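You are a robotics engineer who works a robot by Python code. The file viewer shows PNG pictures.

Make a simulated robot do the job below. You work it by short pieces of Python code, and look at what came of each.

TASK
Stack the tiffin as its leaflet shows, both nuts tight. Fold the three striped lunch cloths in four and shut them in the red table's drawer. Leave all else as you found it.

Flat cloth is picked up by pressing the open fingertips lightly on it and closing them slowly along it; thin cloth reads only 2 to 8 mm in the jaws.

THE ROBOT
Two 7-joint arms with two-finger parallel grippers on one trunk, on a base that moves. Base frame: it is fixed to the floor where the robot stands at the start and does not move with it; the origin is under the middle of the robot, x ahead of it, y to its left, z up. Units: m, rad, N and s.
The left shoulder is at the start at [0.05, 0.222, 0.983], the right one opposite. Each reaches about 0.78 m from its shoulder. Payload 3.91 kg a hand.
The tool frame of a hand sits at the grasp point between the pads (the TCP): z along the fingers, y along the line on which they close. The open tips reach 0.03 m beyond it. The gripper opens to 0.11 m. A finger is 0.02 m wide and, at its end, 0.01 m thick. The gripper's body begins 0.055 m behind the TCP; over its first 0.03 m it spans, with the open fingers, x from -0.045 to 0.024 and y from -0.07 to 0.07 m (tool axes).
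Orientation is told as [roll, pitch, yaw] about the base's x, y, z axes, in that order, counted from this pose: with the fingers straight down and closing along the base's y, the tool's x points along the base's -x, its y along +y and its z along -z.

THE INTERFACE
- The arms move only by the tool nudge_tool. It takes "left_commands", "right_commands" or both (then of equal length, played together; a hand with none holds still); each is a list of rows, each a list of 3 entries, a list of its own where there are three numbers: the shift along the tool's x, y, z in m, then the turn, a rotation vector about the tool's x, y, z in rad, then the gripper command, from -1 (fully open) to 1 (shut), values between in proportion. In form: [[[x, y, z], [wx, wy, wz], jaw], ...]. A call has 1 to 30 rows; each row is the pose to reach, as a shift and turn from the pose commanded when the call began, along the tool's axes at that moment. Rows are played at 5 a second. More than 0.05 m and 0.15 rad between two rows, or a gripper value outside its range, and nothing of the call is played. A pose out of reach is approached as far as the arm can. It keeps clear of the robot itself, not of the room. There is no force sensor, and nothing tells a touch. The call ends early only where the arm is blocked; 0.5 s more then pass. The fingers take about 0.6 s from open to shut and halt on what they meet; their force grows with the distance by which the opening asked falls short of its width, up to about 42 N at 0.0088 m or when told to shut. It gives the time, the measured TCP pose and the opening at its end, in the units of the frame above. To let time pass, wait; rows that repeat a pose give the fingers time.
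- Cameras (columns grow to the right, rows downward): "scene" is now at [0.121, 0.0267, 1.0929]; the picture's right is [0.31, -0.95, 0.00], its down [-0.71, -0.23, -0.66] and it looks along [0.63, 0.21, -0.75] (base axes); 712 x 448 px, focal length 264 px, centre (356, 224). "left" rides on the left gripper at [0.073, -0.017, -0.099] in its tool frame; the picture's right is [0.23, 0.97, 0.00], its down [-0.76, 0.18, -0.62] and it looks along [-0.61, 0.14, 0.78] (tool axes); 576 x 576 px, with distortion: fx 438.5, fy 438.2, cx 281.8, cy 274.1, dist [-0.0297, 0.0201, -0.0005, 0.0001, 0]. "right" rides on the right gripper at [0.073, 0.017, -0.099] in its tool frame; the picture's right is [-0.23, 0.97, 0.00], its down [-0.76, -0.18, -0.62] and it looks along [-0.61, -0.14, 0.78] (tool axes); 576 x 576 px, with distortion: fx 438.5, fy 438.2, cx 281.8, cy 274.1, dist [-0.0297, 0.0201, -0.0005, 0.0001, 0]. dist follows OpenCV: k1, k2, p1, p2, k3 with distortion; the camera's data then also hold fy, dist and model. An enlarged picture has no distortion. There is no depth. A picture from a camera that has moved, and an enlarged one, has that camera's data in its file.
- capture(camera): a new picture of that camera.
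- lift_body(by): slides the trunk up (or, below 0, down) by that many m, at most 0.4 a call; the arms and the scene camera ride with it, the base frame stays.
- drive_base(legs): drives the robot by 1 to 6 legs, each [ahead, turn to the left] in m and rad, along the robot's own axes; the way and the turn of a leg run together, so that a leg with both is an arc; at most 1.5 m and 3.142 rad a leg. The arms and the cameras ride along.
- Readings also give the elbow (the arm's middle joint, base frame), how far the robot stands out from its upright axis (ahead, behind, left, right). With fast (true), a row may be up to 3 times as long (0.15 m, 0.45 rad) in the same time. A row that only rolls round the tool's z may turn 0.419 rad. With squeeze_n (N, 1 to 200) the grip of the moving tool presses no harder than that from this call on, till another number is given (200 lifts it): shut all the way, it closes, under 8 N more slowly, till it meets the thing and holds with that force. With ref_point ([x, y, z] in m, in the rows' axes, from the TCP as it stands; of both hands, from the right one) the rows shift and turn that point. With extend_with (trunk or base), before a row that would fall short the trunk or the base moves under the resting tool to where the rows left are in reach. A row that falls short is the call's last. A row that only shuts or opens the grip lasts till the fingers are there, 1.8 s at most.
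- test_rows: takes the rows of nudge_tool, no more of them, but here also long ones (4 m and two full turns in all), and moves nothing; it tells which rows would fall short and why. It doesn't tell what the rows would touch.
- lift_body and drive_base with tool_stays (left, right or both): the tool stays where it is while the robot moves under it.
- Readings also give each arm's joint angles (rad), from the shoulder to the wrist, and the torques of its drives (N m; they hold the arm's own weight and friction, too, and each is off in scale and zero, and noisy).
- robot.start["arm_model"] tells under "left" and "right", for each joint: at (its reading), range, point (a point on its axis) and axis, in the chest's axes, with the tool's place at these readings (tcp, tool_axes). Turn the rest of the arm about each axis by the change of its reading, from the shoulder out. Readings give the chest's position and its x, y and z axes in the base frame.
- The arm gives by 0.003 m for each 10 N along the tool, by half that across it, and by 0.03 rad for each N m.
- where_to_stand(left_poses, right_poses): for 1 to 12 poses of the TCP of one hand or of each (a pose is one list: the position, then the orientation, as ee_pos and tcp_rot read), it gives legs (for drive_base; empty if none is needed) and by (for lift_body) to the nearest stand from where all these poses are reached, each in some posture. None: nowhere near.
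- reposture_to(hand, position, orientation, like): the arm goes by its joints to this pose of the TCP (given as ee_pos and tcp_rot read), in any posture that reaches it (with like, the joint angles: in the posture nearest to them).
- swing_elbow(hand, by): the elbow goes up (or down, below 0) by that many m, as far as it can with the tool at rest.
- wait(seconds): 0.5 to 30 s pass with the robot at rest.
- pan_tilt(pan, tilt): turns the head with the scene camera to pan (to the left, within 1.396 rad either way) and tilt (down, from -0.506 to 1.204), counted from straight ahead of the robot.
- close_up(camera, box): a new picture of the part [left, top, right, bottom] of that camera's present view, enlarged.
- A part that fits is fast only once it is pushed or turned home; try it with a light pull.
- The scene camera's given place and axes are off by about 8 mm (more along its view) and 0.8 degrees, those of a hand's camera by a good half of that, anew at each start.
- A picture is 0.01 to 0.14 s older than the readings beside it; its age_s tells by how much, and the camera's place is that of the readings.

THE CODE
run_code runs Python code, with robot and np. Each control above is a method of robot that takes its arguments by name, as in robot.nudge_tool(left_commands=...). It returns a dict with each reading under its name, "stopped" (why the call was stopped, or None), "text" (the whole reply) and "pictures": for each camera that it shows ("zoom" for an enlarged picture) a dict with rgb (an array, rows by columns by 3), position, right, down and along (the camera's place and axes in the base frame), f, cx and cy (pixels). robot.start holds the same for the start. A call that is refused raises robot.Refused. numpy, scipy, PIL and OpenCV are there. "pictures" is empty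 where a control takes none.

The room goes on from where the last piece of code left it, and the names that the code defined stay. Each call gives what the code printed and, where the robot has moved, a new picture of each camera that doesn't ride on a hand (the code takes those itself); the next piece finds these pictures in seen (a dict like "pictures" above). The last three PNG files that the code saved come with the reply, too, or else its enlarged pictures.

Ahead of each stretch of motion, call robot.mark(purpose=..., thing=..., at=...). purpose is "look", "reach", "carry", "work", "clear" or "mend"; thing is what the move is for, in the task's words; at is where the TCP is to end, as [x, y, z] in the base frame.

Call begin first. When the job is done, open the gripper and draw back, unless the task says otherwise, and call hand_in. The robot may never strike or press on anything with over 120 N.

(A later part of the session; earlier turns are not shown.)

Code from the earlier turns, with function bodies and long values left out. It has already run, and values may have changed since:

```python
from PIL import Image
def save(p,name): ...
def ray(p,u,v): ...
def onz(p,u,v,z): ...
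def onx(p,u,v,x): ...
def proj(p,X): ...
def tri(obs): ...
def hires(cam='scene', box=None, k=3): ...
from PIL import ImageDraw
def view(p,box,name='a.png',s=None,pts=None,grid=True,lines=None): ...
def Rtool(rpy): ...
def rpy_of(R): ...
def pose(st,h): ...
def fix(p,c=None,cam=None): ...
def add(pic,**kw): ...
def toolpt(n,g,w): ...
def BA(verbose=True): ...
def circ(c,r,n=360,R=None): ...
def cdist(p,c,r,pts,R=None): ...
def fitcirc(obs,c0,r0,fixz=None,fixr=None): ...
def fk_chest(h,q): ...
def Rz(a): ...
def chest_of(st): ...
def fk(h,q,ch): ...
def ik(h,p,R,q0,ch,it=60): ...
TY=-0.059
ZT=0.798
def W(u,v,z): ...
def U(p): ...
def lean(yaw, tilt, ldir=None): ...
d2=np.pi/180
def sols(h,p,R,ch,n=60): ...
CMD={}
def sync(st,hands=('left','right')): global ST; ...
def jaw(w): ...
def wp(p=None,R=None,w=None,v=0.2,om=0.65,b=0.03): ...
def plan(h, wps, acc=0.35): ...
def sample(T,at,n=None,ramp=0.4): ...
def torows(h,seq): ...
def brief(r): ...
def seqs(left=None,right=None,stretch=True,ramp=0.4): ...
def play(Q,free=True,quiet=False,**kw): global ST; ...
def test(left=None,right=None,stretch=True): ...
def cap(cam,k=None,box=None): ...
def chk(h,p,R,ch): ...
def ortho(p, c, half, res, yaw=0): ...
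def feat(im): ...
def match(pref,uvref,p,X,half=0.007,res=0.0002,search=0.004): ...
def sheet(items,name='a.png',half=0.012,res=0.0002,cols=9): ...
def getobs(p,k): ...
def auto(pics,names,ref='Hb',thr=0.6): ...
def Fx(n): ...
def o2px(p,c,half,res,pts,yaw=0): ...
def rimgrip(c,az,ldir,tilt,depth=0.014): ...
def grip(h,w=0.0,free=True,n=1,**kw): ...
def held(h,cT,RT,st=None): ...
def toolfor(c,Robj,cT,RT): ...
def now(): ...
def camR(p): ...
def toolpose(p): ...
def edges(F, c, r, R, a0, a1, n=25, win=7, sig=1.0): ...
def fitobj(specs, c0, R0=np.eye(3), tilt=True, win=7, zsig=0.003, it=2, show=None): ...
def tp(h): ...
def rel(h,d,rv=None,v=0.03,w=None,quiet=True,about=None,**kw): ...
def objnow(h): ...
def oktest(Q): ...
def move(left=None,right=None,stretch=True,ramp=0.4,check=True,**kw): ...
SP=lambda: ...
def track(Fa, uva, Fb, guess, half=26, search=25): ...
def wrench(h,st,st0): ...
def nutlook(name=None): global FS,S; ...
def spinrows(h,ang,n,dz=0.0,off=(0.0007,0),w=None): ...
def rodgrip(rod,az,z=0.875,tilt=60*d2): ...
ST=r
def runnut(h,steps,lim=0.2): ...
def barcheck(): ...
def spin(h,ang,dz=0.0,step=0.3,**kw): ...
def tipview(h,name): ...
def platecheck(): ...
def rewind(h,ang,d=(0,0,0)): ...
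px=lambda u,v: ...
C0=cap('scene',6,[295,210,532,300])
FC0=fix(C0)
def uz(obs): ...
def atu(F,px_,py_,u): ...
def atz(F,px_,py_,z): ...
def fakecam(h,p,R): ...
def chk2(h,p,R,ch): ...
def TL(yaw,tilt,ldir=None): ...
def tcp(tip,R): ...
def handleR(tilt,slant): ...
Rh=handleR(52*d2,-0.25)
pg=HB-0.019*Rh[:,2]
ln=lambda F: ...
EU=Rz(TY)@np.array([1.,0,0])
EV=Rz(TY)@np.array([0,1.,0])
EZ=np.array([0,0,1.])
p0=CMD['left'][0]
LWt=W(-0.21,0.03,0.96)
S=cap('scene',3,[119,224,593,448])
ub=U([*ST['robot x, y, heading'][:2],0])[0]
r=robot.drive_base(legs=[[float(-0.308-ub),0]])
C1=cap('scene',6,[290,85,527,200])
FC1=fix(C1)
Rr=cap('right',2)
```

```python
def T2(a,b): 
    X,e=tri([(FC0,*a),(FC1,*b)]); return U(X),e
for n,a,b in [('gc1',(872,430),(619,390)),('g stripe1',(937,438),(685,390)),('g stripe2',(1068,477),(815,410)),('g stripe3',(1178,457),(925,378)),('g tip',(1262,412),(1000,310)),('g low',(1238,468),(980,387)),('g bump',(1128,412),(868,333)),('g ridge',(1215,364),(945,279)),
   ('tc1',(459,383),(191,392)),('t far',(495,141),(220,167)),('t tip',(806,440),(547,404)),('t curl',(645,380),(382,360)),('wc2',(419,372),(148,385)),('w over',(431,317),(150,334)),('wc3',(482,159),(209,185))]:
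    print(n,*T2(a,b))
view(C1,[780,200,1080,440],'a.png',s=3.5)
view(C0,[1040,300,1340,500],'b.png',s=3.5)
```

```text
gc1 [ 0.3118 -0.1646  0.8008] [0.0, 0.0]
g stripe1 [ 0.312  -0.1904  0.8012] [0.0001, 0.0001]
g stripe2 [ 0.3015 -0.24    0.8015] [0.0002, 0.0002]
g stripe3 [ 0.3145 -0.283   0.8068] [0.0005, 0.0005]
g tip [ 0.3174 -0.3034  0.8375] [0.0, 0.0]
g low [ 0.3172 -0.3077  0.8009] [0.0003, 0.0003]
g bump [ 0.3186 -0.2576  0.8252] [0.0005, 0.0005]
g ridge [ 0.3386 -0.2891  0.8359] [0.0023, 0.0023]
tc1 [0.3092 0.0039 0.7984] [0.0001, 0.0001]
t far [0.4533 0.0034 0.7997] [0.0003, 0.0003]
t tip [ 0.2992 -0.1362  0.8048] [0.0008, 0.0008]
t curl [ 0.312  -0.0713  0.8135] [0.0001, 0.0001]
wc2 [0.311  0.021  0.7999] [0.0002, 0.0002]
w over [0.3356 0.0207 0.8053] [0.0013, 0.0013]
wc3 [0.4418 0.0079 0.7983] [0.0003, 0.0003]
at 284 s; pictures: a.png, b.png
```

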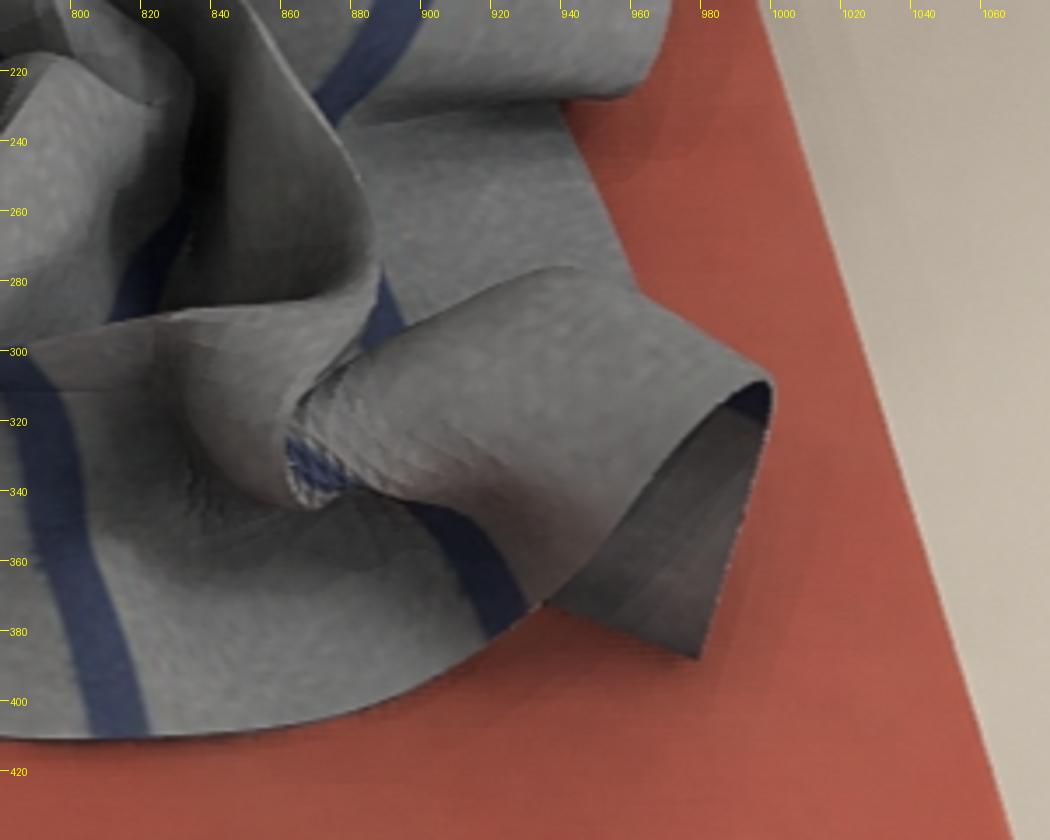

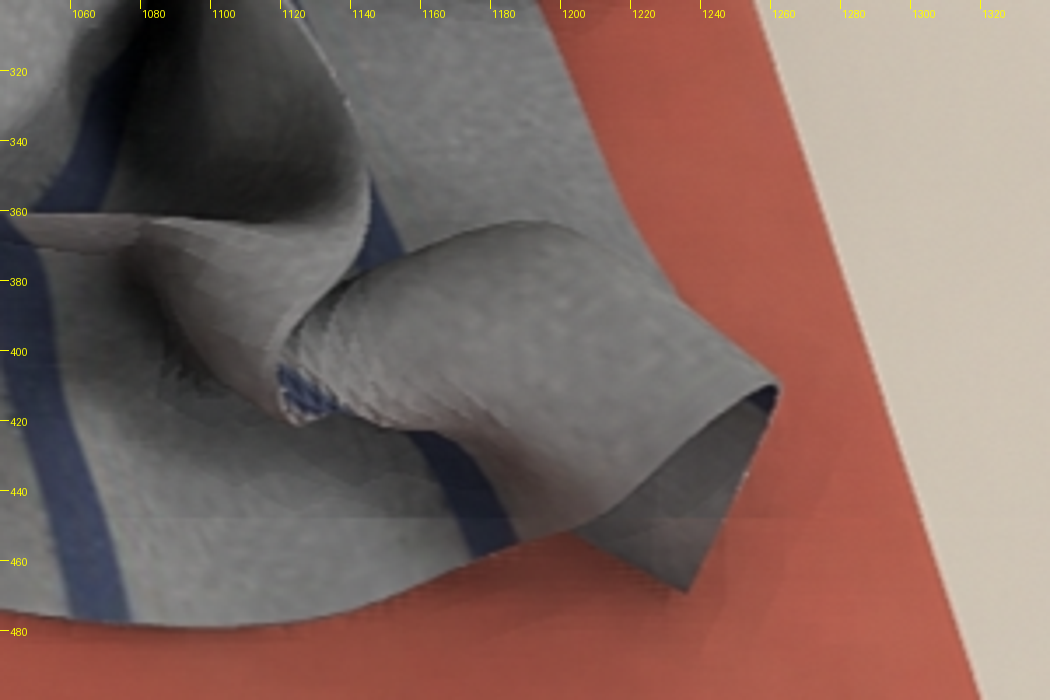

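```python
def segdist(a,b,p):
    t=np.clip((p-a)@(b-a)/((b-a)@(b-a)),0,1); return np.linalg.norm(a+t*(b-a)-p)
TIF=[W(0.145+0.0143*i/1.465,0.109+0.01*i,0.985) for i in range(18)]
def armclear(h='left',st=None):
    st=st or ST; p,R,pts,ax=fk(h,st[h+'_joint angles'],chest_of(st))
    return round(min(min(segdist(pts[3],pts[5],q),segdist(pts[5],p-0.08*R[:,2],q)) for q in TIF)-0.012-0.04,3)
def pinchpose(uv,yaw,tilt,z=ZT):
    # pose whose lowest fingertip edge is at (u,v,z); the wrist leans toward the camera side
    R=TL(yaw,tilt); low=np.array([0.0097 if tilt>0.05 else 0,0,0.0304]); return W(uv[0],uv[1],z)-R@low,R
def tview(F,c,half,res=0.0004,z=0.80,name='a.png',marks=None):
    hx,hy=(half,half) if np.isscalar(half) else half
    im=Image.fromarray(ortho(F,W(c[0],c[1],z),(hx,hy),res,TY)); d=ImageDraw.Draw(im); st=0.05 if max(hx,hy)>0.08 else 0.02
    for u in np.arange(np.ceil((c[0]-hx)/st)*st,c[0]+hx,st):
        y=(c[0]+hx-u)/res; d.line([(0,y),(8,y)],fill=(255,255,0)); d.text((10,y-5),'%.2f'%u,fill=(255,255,0))
        for v in np.arange(np.ceil((c[1]-hy)/st)*st,c[1]+hy,st):
            x=(c[1]+hy-v)/res; d.point([(x,y),(x+1,y),(x-1,y),(x,y+1),(x,y-1)],fill=(255,255,0))
    for v in np.arange(np.ceil((c[1]-hy)/st)*st,c[1]+hy,st):
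        x=(c[1]+hy-v)/res; d.line([(x,0),(x,8)],fill=(255,255,0)); d.text((x+2,8),'%.2f'%v,fill=(255,255,0))
    for u,v in (marks or []):
        x=(c[1]+hy-v)/res; y=(c[0]+hx-u)/res; d.ellipse([x-3,y-3,x+3,y+3],outline=(0,255,255))
    im.save(name)
gp=np.array([0.3118+0.013,-0.1646-0.013]); pg,Rg=pinchpose(gp,-0.55,30*d2)
print(chk2('left',pg,Rg,chest_of(ST)))
robot.mark(purpose='reach',thing='grey lunch cloth, near-left corner',at=pg.tolist())
r=move(left=[wp(W(0.20,-0.11,0.90),Rg,0.032,b=0.05),wp(pg+[0,0,0.03],v=0.12)]); stF=r; print(armclear())
L=cap('left',2); FL_=fix(L); view(L,[100,0,1052,750],'a.png')
tview(FL_,(0.33,-0.18),0.06,0.00015,name='b.png',marks=[gp])
```

```text
e=0.000 q=[ 1.3  -0.25 -1.59  0.48  1.27 -0.85  0.26] elbow(u,v,z)=[0.02 0.05 1.06]
left rows 14 err mm [ 1.9 -0.5 -0.1] mrad [-1.  0. -3.]
t=287.5 stopped=None
 left p=[ 0.7516 -0.0201  0.8591] rpy=[-0.001 -0.524 -0.611] w=0.0316 q=[ 1.28 -0.23 -1.32  0.55  1.02 -0.98  0.25] elbow=[0.46 0.23 1.06]
 right p=[ 0.5098 -0.1311  0.9697] rpy=[-0.004  0.002  0.54 ] w=0.0499 q=[ 1.66  1.   -1.59  2.04  1.64 -1.6   0.44] elbow=[ 0.33 -0.36  1.15]
0.082
at 287 s; pictures: scene, a.png, b.png
```

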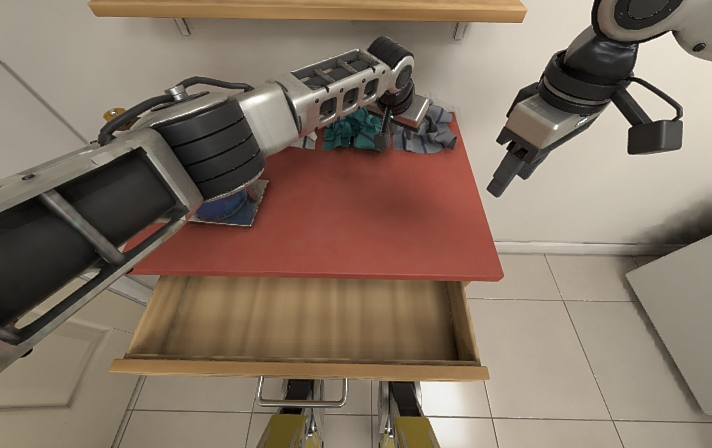

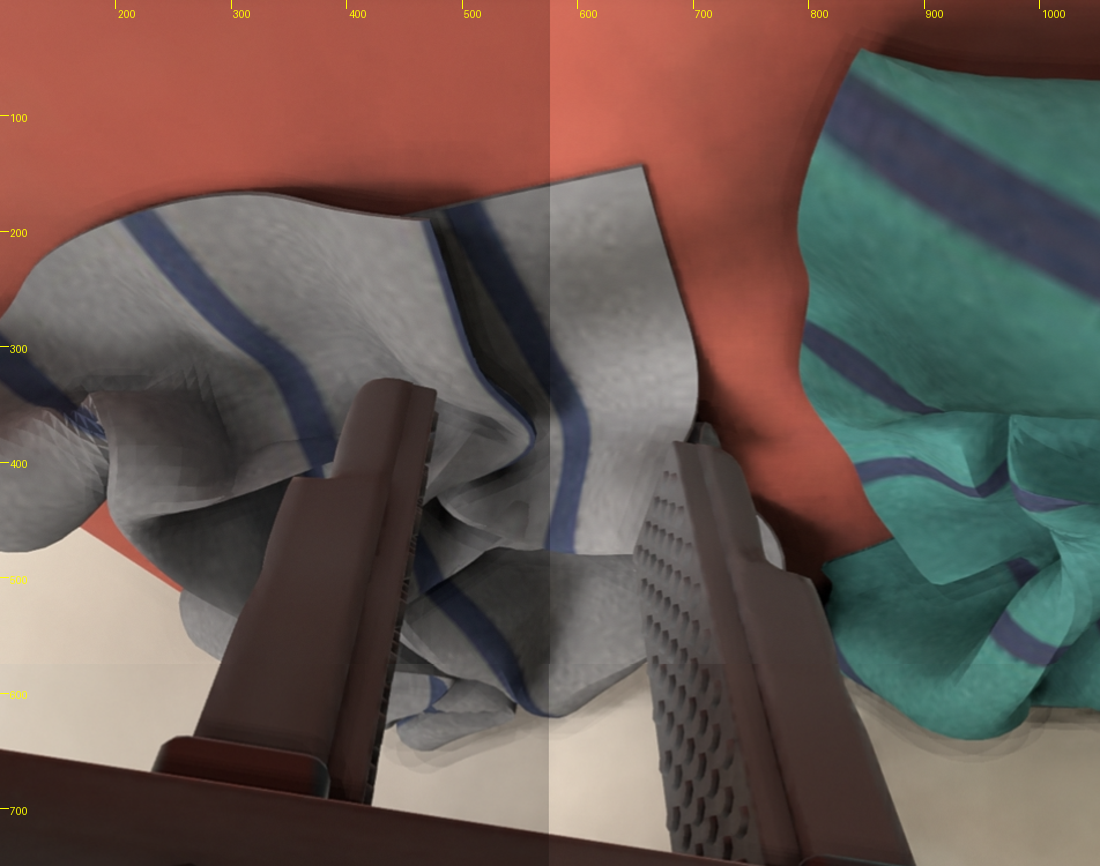

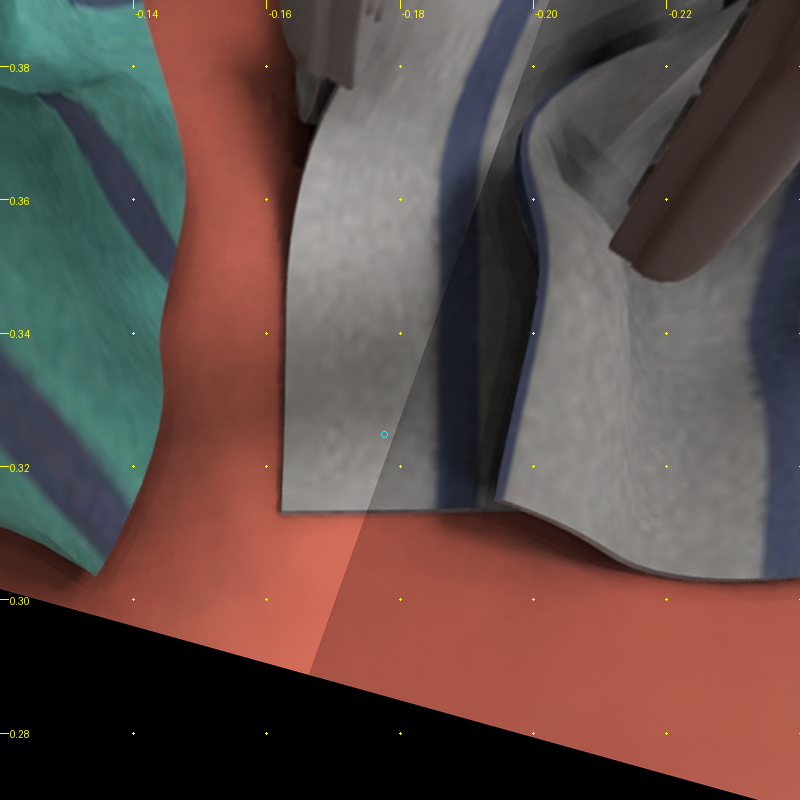

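```python
r=robot.capture(camera='scene'); S0=r['pictures']['scene']; save(S0,'s.png')
r=robot.capture(camera='left'); L0=r['pictures']['left']; save(L0,'l.png')
tview(FC1,(0.33,-0.06),0.29,0.0006,0.80,'t.png')
```

```text
at 287 s; pictures: s.png, l.png, t.png
```

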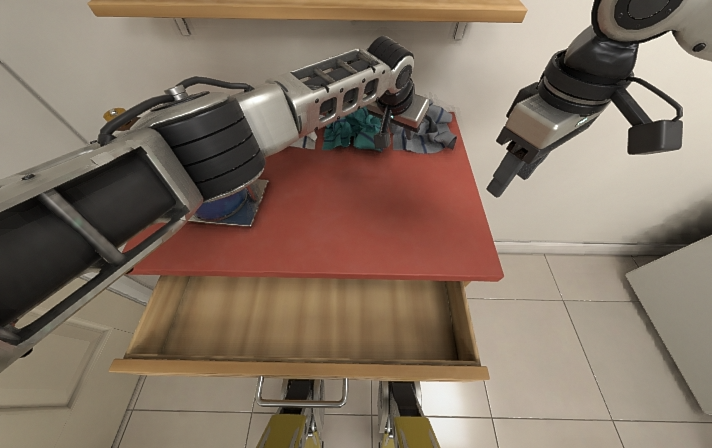

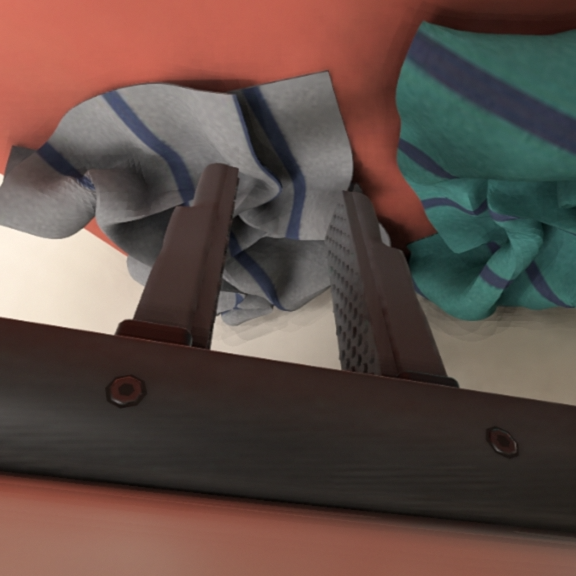

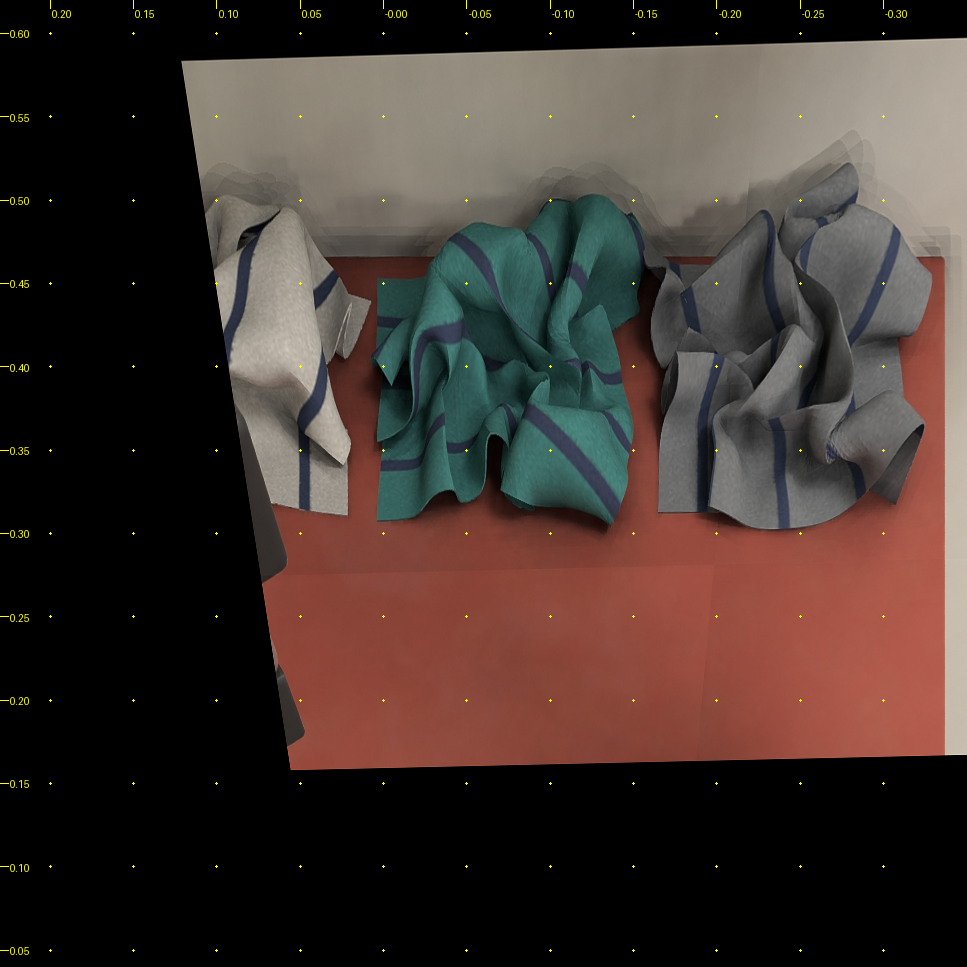

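```python
gp=[0.326,-0.179]
pg,Rg=pinchpose(gp,-0.55,np.radians(30))
robot.mark(purpose='reach',thing='grey striped lunch cloth',at=pg.tolist())
r=move(left=[wp(pg+EZ*0.012,Rg,0.028,v=0.05,b=0.005),wp(pg+EZ*0.0015,Rg,0.028,v=0.02)],free=False)
print(np.round(wrench('left',ST,stF),2))
L1=cap('left'); save(L1,'l.png')
```

```text
left rows 7 err mm [-1.1  1.   2.3] mrad [-1. -1. -1.]
t=289.2 stopped=None
 left p=[ 0.7497 -0.02    0.833 ] rpy=[ 0.    -0.525 -0.61 ] w=0.0274 q=[ 1.23 -0.26 -1.32  0.48  1.01 -0.92  0.22] elbow=[0.46 0.22 1.04]
 right p=[ 0.5097 -0.1312  0.9697] rpy=[-0.004  0.002  0.54 ] w=0.0499 q=[ 1.66  1.   -1.59  2.04  1.64 -1.6   0.44] elbow=[ 0.33 -0.36  1.15]
[ 1.88 -0.02  1.81 -0.17  0.12 -0.19]
at 289 s; pictures: scene, l.png
```

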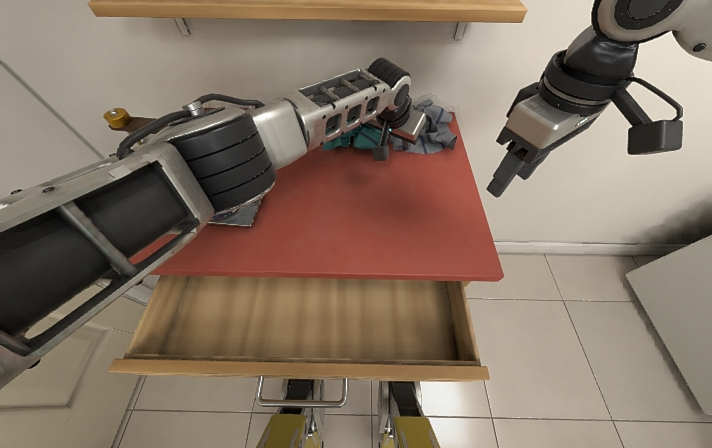

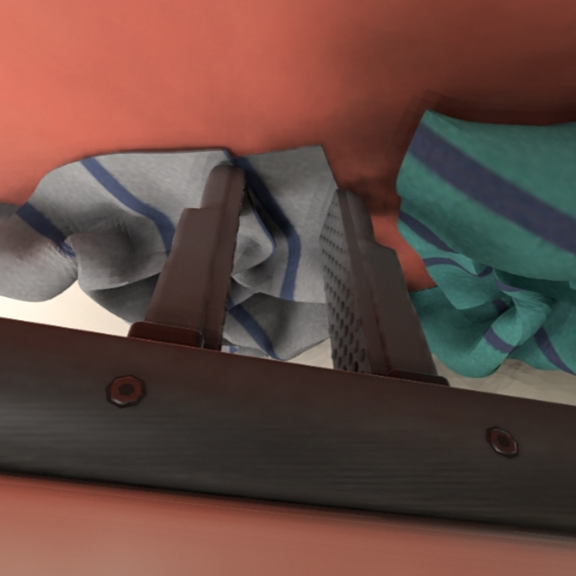

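```python
z=robot.close_up(camera='left',box=[170,110,400,340]); save(z['pictures']['zoom'],'z.png')
F=fix(L1); tview(F,(0.335,-0.19),0.05,0.00012,0.80,'t.png',marks=[gp])
```

```text
at 289 s; pictures: z.png, t.png
```

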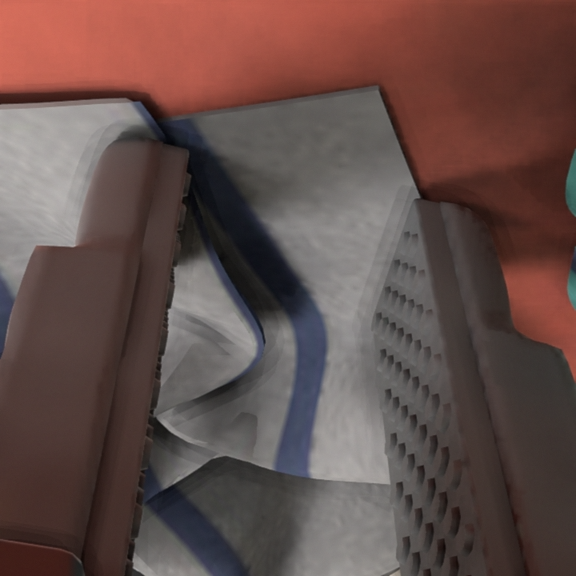

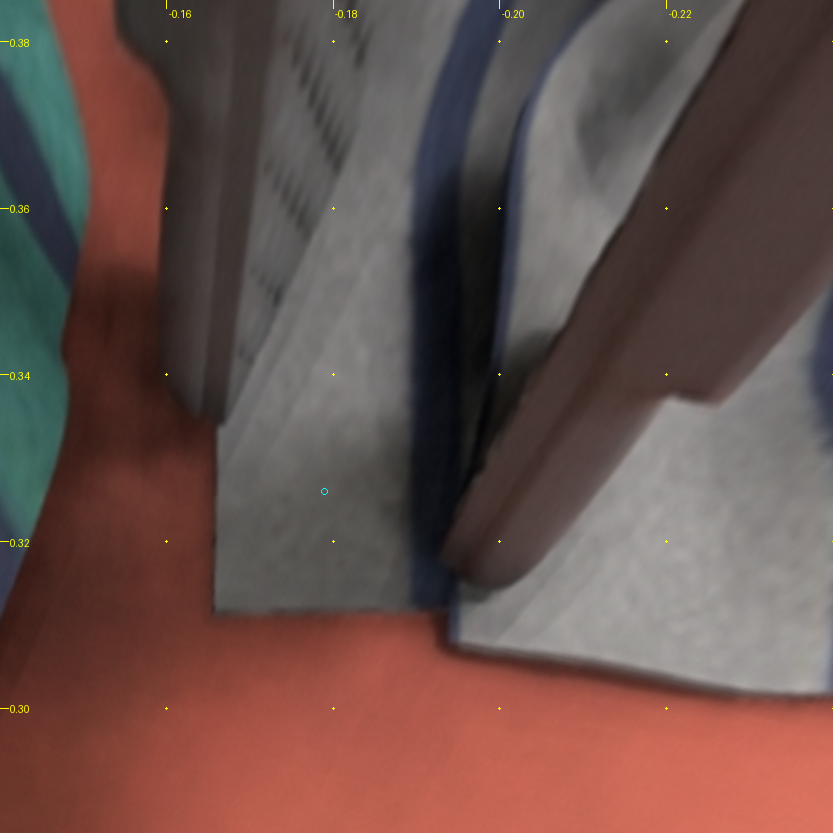

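```python
gp=[0.3265,-0.1775]; p0,R0=CMD['left']
pg,Rg=pinchpose(gp,-0.9,np.radians(30))
print(chk2('left',pg,Rg,chest_of(ST)))
robot.mark(purpose='reach',thing='grey striped lunch cloth',at=pg.tolist())
r=move(left=[wp(p0+EZ*0.012,R0,0.028,v=0.04,b=0.006),wp(pg+EZ*0.012,Rg,0.025,v=0.04,om=0.5,b=0.006),wp(pg+EZ*0.0005,Rg,0.025,v=0.02)],free=False)
print(np.round(wrench('left',ST,stF),2), armclear())
L1=cap('left'); 
z=robot.close_up(camera='left',box=[170,90,400,320]); save(z['pictures']['zoom'],'z.png')
F=fix(L1); tview(F,(0.335,-0.19),0.05,0.00012,0.80,'t.png',marks=[gp])
```

```text
e=0.002 q=[ 1.29 -0.36 -1.43  0.14  1.55 -0.87 -0.51] elbow(u,v,z)=[0.01 0.02 1.06]
left rows 10 err mm [-0.9  0.5  3. ] mrad [-5. -4.  4.]
t=291.6 stopped=None
 left p=[ 0.7522 -0.0174  0.8327] rpy=[ 0.001 -0.53  -0.956] w=0.0247 q=[ 1.27 -0.35 -1.14  0.18  1.24 -0.9  -0.48] elbow=[0.45 0.2  1.06]
 right p=[ 0.5095 -0.1311  0.9698] rpy=[-0.006  0.002  0.54 ] w=0.0499 q=[ 1.66  1.   -1.59  2.04  1.64 -1.6   0.44] elbow=[ 0.33 -0.36  1.15]
[ 1.57  1.15  2.03  0.    0.   -0.06] 0.092
at 292 s; pictures: scene, z.png, t.png
```

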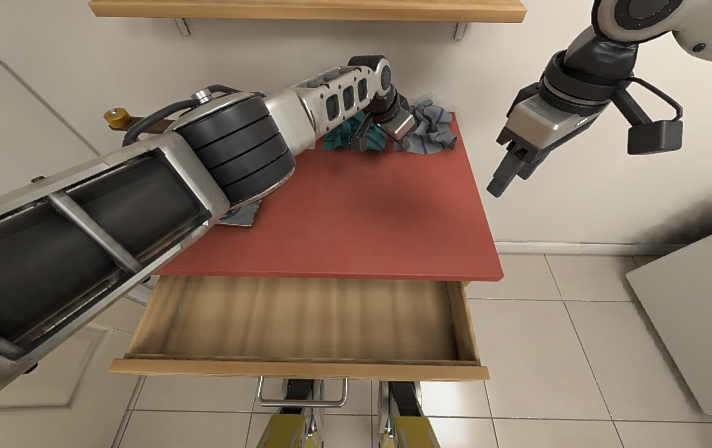

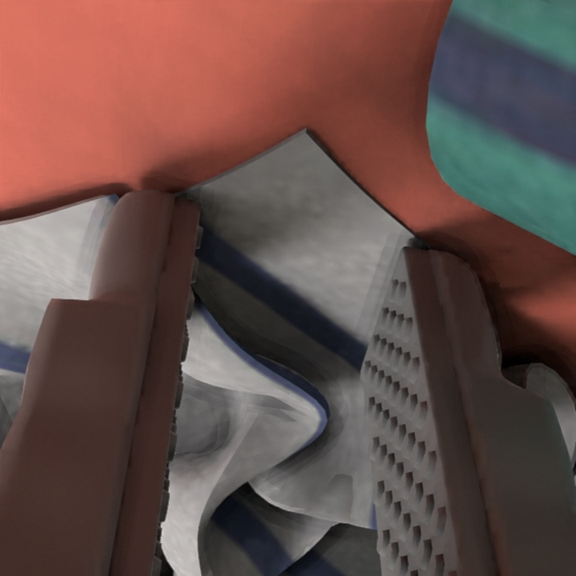

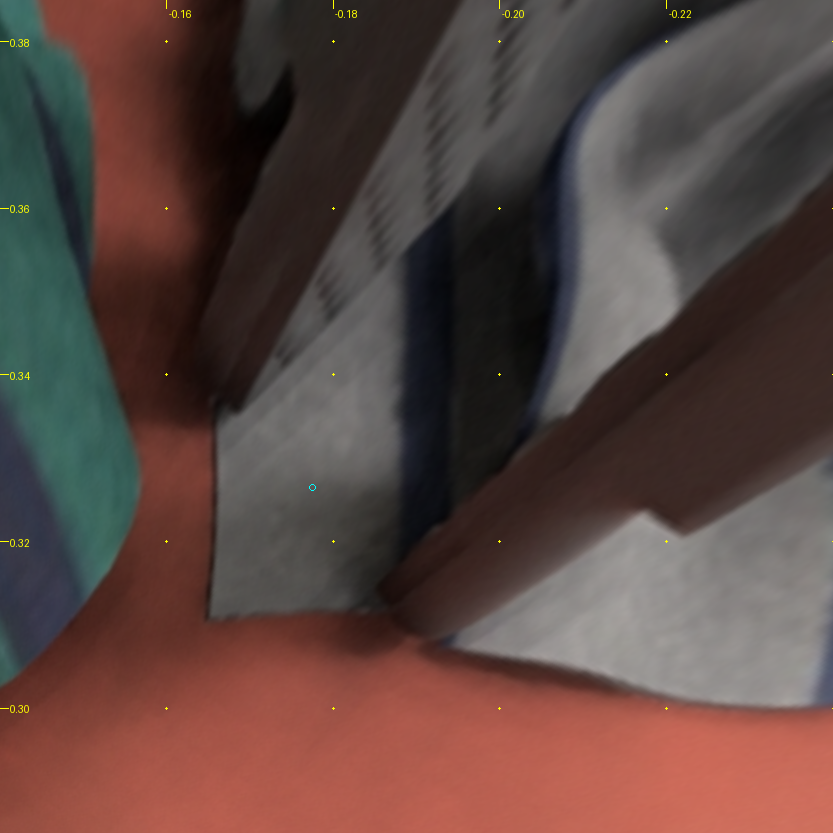

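```python
p,R=CMD['left']
r=play({'left':[(p,R,w) for w in (0.021,0.017,0.013,0.009,0.005,0.0,0.0)]},free=False)
print(np.round(wrench('left',ST,stF),2))
L1=cap('left'); 
z=robot.close_up(camera='left',box=[170,90,400,320]); save(z['pictures']['zoom'],'z.png')
```

```text
left rows 7 err mm [-0.7  0.6  3. ] mrad [-3. -5.  3.]
t=299.0 stopped=None
 left p=[ 0.7524 -0.0173  0.8327] rpy=[ 0.002 -0.529 -0.957] w=0.0020 q=[ 1.26 -0.34 -1.14  0.2   1.23 -0.9  -0.47] elbow=[0.45 0.2  1.06]
 right p=[ 0.5097 -0.1312  0.9698] rpy=[-0.004  0.002  0.54 ] w=0.0499 q=[ 1.66  1.   -1.59  2.04  1.64 -1.6   0.44] elbow=[ 0.33 -0.36  1.15]
[ 2.81 -0.52  1.04 -0.02  0.02 -0.13]
at 299 s; pictures: scene, z.png
```

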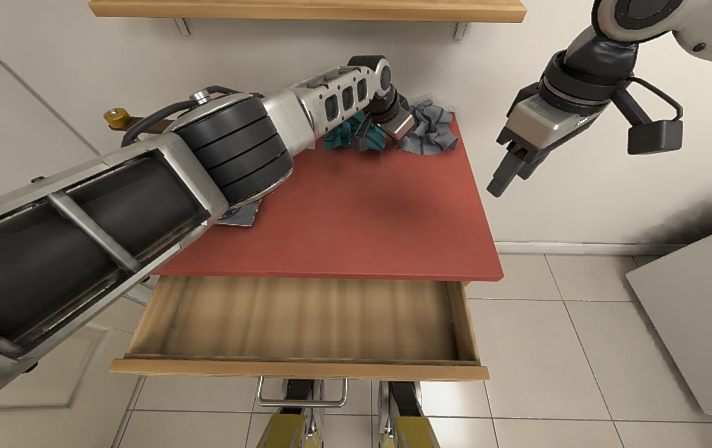

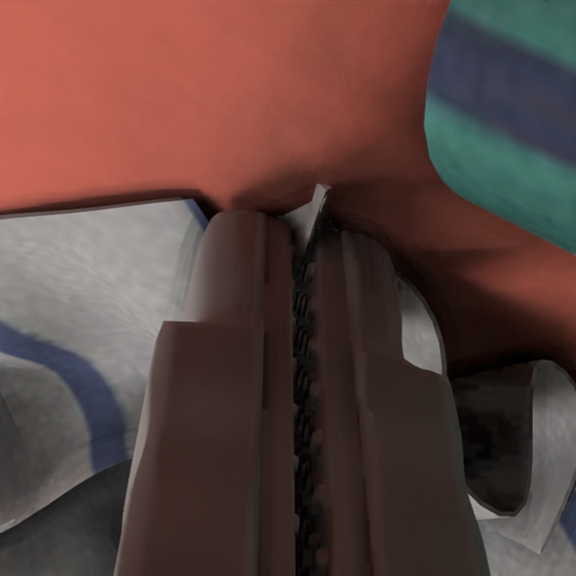

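```python
p1,R1=pinchpose([0.31,-0.18],-0.9,np.radians(30),ZT+0.025)
p2,R2=pinchpose([0.17,-0.17],-0.6,np.radians(27),ZT+0.03)
p3,R3=pinchpose([0.06,-0.08],-0.75,np.radians(22),ZT+0.025)
ch=chest_of(ST)
for p,R in ((p1,R1),(p2,R2),(p3,R3)): print(chk2('left',p,R,ch))
robot.mark(purpose='work',thing='grey striped lunch cloth',at=p3.tolist())
r=move(left=[wp(p1,R1,0.0,v=0.08,b=0.015),wp(p2,R2,0.0,v=0.15,b=0.06),wp(p3,R3,0.0,v=0.15)])
print(armclear())
L1=cap('left'); save(L1,'l.png')
S1=cap('scene',3,[280,90,510,290]); F=fix(S1); tview(F,(0.24,-0.15),(0.25,0.22),0.0005,0.80,'t.png')
```

```text
e=0.000 q=[ 1.33 -0.14 -1.52  0.62  1.44 -0.9  -0.16] elbow(u,v,z)=[0.03 0.08 1.07]
e=0.000 q=[ 1.4   0.11 -1.73  1.53  1.02 -1.1   0.97] elbow(u,v,z)=[0.04 0.16 1.08]
e=0.000 q=[ 1.38  0.44 -1.76  2.08  0.96 -1.2   1.02] elbow(u,v,z)=[0.02 0.25 1.08]
left rows 14 err mm [-2.2  0.3  0.3] mrad [-2. -4.  7.]
t=302.3 stopped=None
 left p=[0.4928 0.0916 0.8551] rpy=[ 0.002 -0.388 -0.803] w=0.0020 q=[ 1.08  0.45 -1.46  2.09  0.84 -1.43  0.85] elbow=[0.45 0.43 1.01]
 right p=[ 0.5098 -0.1313  0.9696] rpy=[-0.004  0.002  0.54 ] w=0.0499 q=[ 1.66  1.   -1.59  2.04  1.64 -1.6   0.44] elbow=[ 0.33 -0.36  1.15]
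0.099
at 302 s; pictures: scene, l.png, t.png
```

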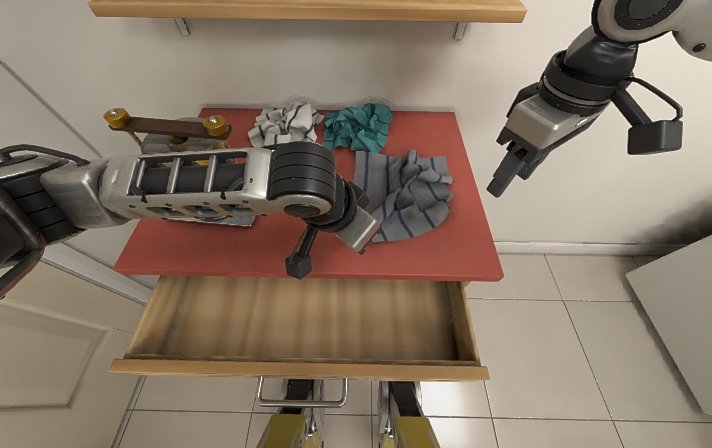

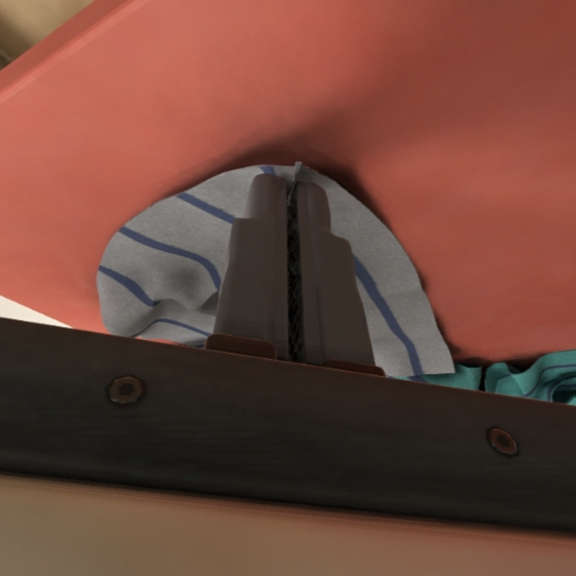

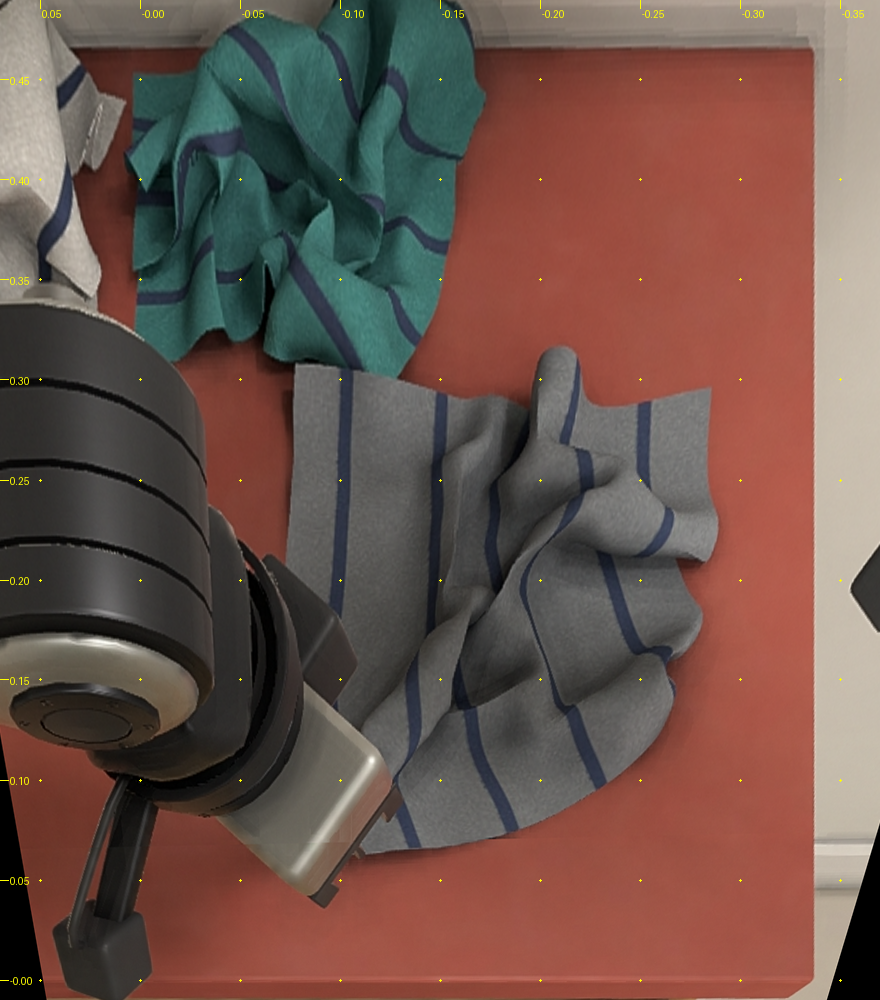

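```python
z=robot.close_up(camera='left',box=[380,290,520,430]); ZL=dict(z['pictures']['zoom'],cam='left'); save(ZL,'z.png')
z=robot.close_up(camera='scene',box=[330,125,410,185]); ZS=dict(z['pictures']['zoom'],cam='scene'); save(ZS,'z2.png')
z=robot.close_up(camera='scene',box=[390,140,480,250]); ZS2=dict(z['pictures']['zoom'],cam='scene'); save(ZS2,'z3.png')
print(ZL['rgb'].shape,ZS['rgb'].shape)
```

```text
(576, 576, 3) (448, 712, 3)
at 302 s; pictures: z.png, z2.png, z3.png
```

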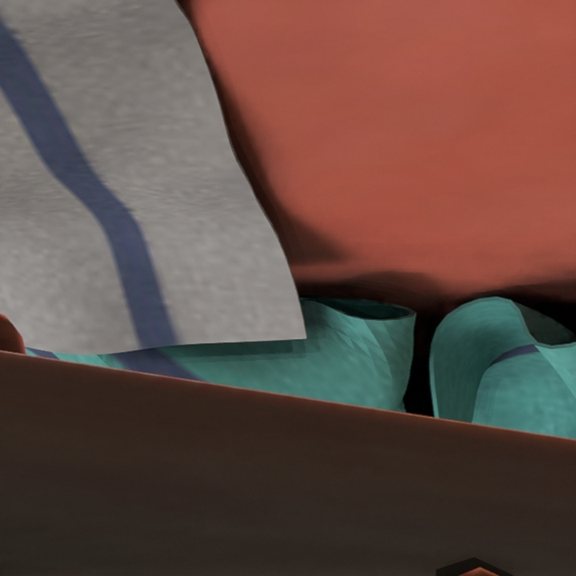

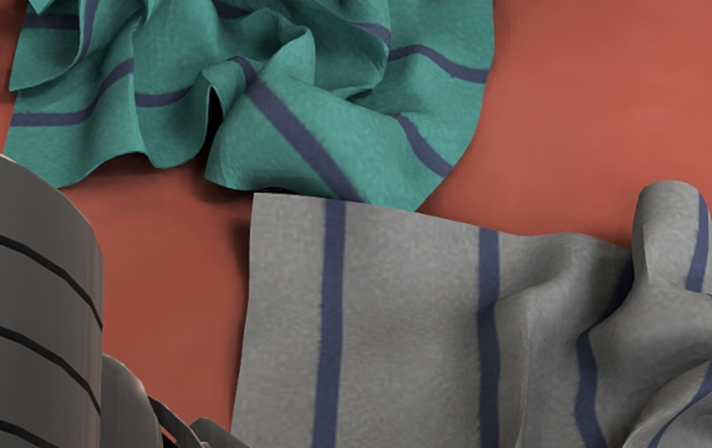

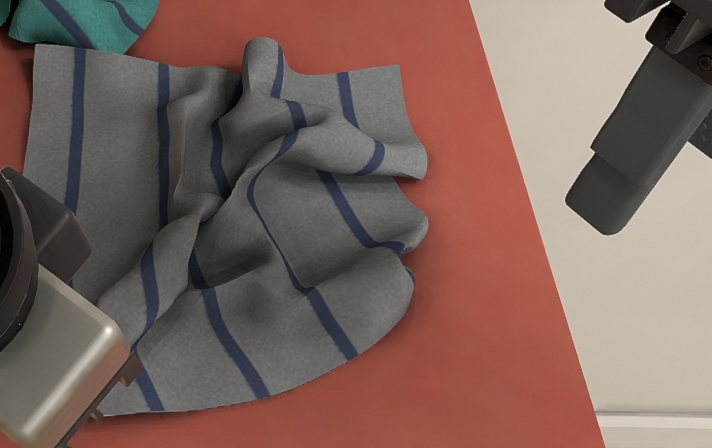

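```python
X,e=tri([(fix(ZL),306,338),(fix(ZS),253.5,193)]); print(np.round(U(X),4),e)
for tilt in (15,20,25):
    p,R=pinchpose([0.245,-0.09],0.785,np.radians(tilt)); print(tilt,chk2('right',p,R,ch))
print(U(CMD['left'][0]), U(np.array(seen['scene']['position'])))
```

```text
[ 0.293  -0.0774  0.8134] [0.0004, 0.0004]
15 e=0.000 q=[ 1.38  0.22 -1.68  1.17  1.4  -1.1   0.2 ] elbow(u,v,z)=[ 0.04 -0.34  1.08]
20 e=0.000 q=[ 1.36  0.29 -1.68  1.27  1.34 -1.02  0.26] elbow(u,v,z)=[ 0.03 -0.36  1.07]
25 e=0.000 q=[ 1.34  0.35 -1.67  1.35  1.26 -0.93  0.31] elbow(u,v,z)=[ 0.03 -0.38  1.07]
[ 0.056  -0.0782  0.8551] [-0.1887 -0.0762  1.2319]
at 302 s; pictures: none, as the robot has not moved
```

```python
pl,Rl=pinchpose([0.028,-0.075],-0.75,np.radians(22),ZT+0.008)
pr,Rr=pinchpose([0.243,-0.088],0.785,np.radians(18),ZT+0.05)
print(chk2('left',pl,Rl,ch))
robot.mark(purpose='reach',thing='grey striped lunch cloth',at=(pr-EZ*0.049).tolist())
r=move(left=[wp(pl,Rl,0.0,v=0.04)],right=[wp(pr+EZ*0.03-0.03*EU-0.03*EV,Rr,0.03,v=0.2),wp(pr,Rr,0.026,v=0.12)],stretch=False)
stR=ST
R1c=cap('right'); save(R1c,'r.png')
S1=cap('scene',3,[280,90,510,290]); F=fix(S1); tview(F,(0.2,-0.15),(0.2,0.2),0.0005,0.80,'t.png')
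```

```text
e=0.000 q=[ 0.77  0.43 -1.27  2.17  0.65 -1.59  0.72] elbow(u,v,z)=[-0.06  0.25  0.94]
left rows 10 err mm [-0.4 -0.2 -0.1] mrad [-0.  3. -2.]
right rows 10 err mm [-1.3  1.   2.8] mrad [1. 4. 6.]
t=304.8 stopped=None
 left p=[0.463  0.098  0.8377] rpy=[-0.003 -0.382 -0.81 ] w=0.0020 q=[ 1.02  0.47 -1.51  2.17  0.77 -1.44  0.9 ] elbow=[0.44 0.44 0.99]
 right p=[0.6775 0.0717 0.8827] rpy=[ 0.003 -0.312  0.731] w=0.0266 q=[ 1.43  0.29 -1.59  1.31  1.38 -1.18  0.25] elbow=[ 0.45 -0.19  1.09]
at 305 s; pictures: scene, r.png, t.png
```

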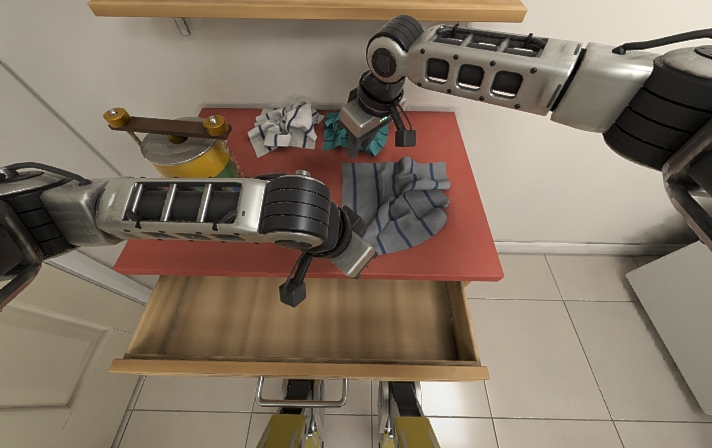

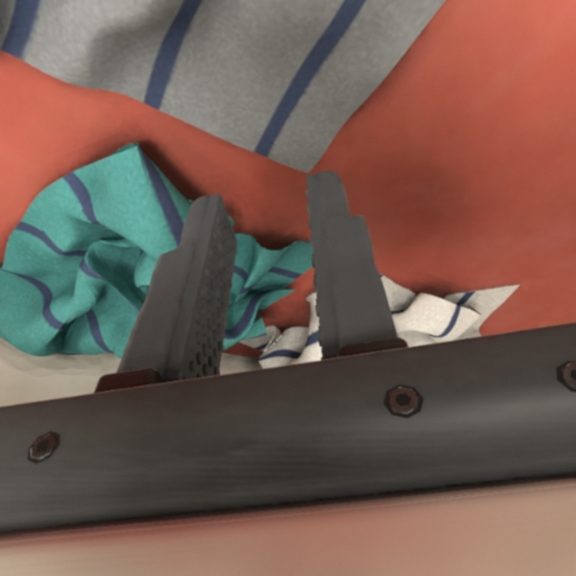

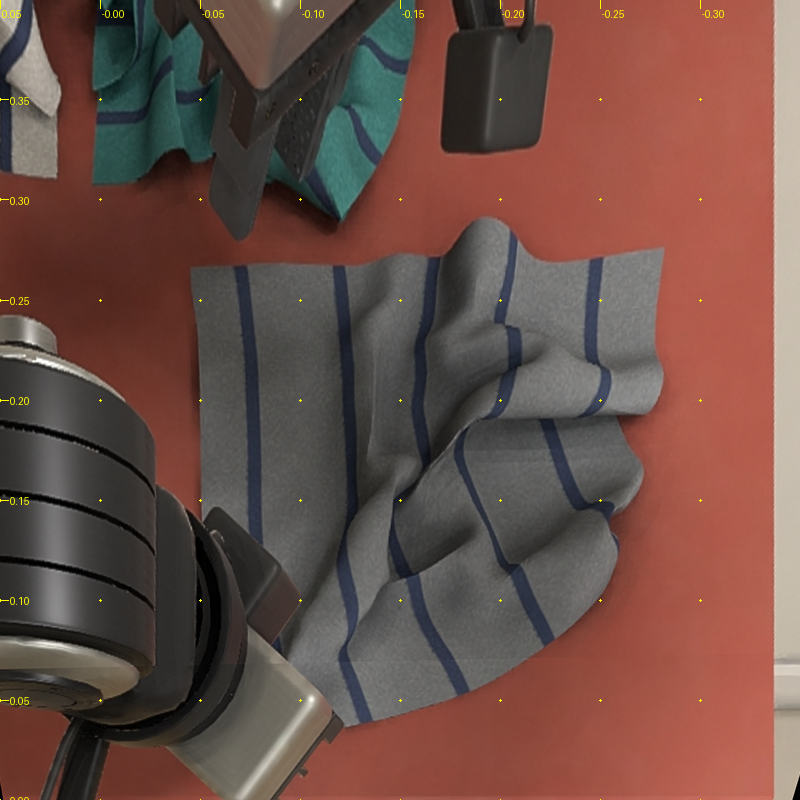

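```python
def zoom(cam,c,half):
    W_,H_=(712,448) if cam=='scene' else (576,576)
    hx=half*(W_/H_); l=float(np.clip(c[0]-hx,0,W_-2*hx)); t=float(np.clip(c[1]-half,0,H_-2*half))
    z=robot.close_up(camera=cam,box=[l,t,l+2*hx,t+2*half])['pictures']['zoom']
    return fix(dict(z,cam=cam))
def zoomat(cam,X,half):
    F=fix(cap(cam)); c=np.ravel(proj(F,np.array(X)))
    return zoom(cam,c,half)
ZR=zoomat('right',W(0.266,-0.045,0.8),70); save(ZR,'z.png')
ZS=zoomat('scene',W(0.266,-0.045,0.8),37.4); save(ZS,'z2.png')
tview(ZR,(0.255,-0.06),0.04,0.0001,0.7995,'t.png')
```

```text
at 305 s; pictures: z.png, z2.png, t.png
```

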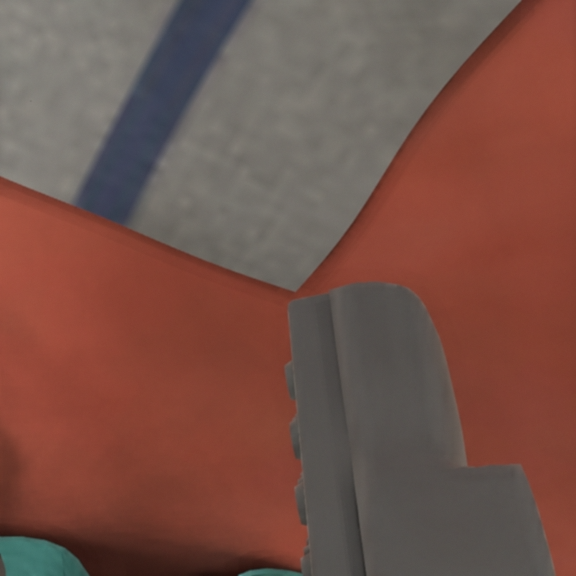

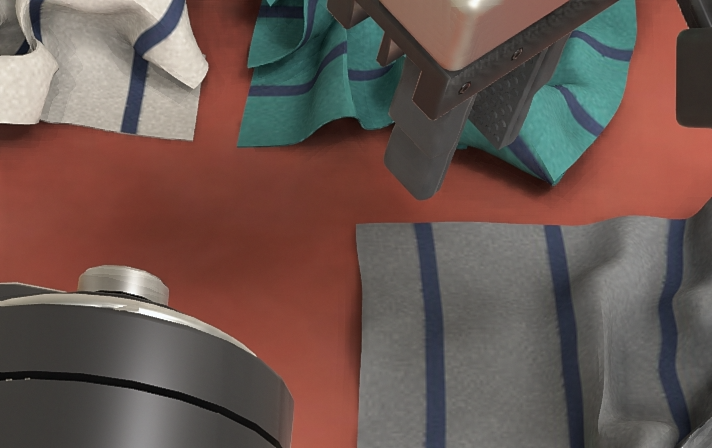

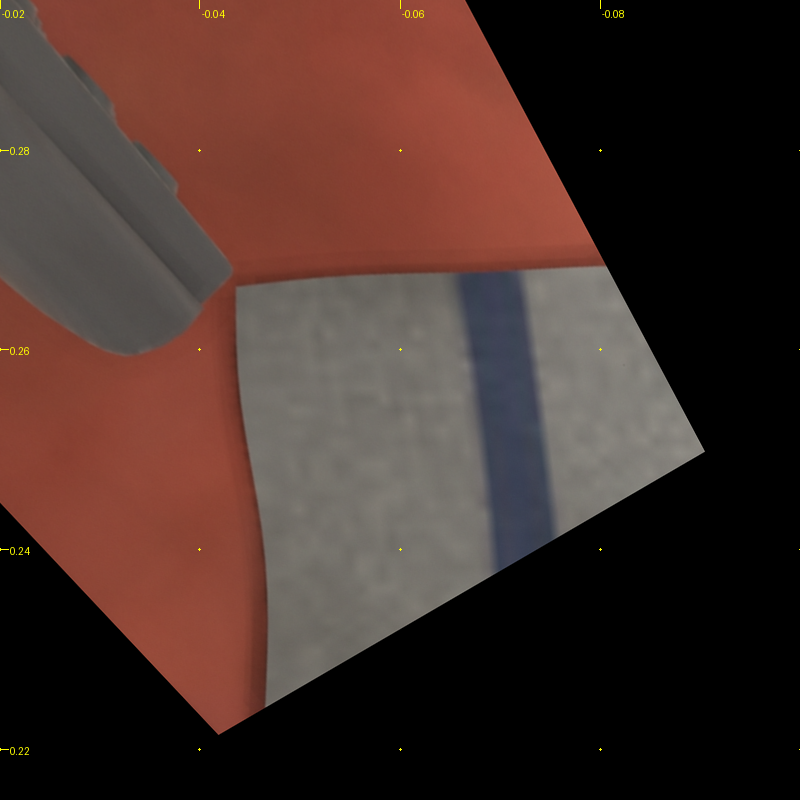

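```python
gpr=[0.2528,-0.058]
pr,Rr=pinchpose(gpr,0.785,np.radians(18),ZT+0.001)
robot.mark(purpose='reach',thing='grey striped lunch cloth',at=pr.tolist())
r=move(right=[wp(pr+EZ*0.02,Rr,0.026,v=0.08,b=0.015),wp(pr,Rr,0.026,v=0.03)],free=False)
print(np.round(wrench('right',ST,stR),2))
ZR=zoomat('right',W(*gpr,0.8),110); save(ZR,'z.png')
```

```text
right rows 9 err mm [ 1.3 -0.2  1.8] mrad [ 2. -9. -2.]
t=306.6 stopped=None
 left p=[0.4627 0.098  0.8379] rpy=[-0.003 -0.382 -0.81 ] w=0.0020 q=[ 1.03  0.47 -1.51  2.17  0.77 -1.44  0.9 ] elbow=[0.44 0.44 0.99]
 right p=[0.6916 0.0999 0.8327] rpy=[-0.005 -0.322  0.726] w=0.0266 q=[ 1.35  0.15 -1.63  1.1   1.35 -1.08  0.22] elbow=[ 0.46 -0.15  1.07]
[ 0.32 -1.99  7.32  0.18  0.07  0.01]
at 307 s; pictures: scene, z.png
```

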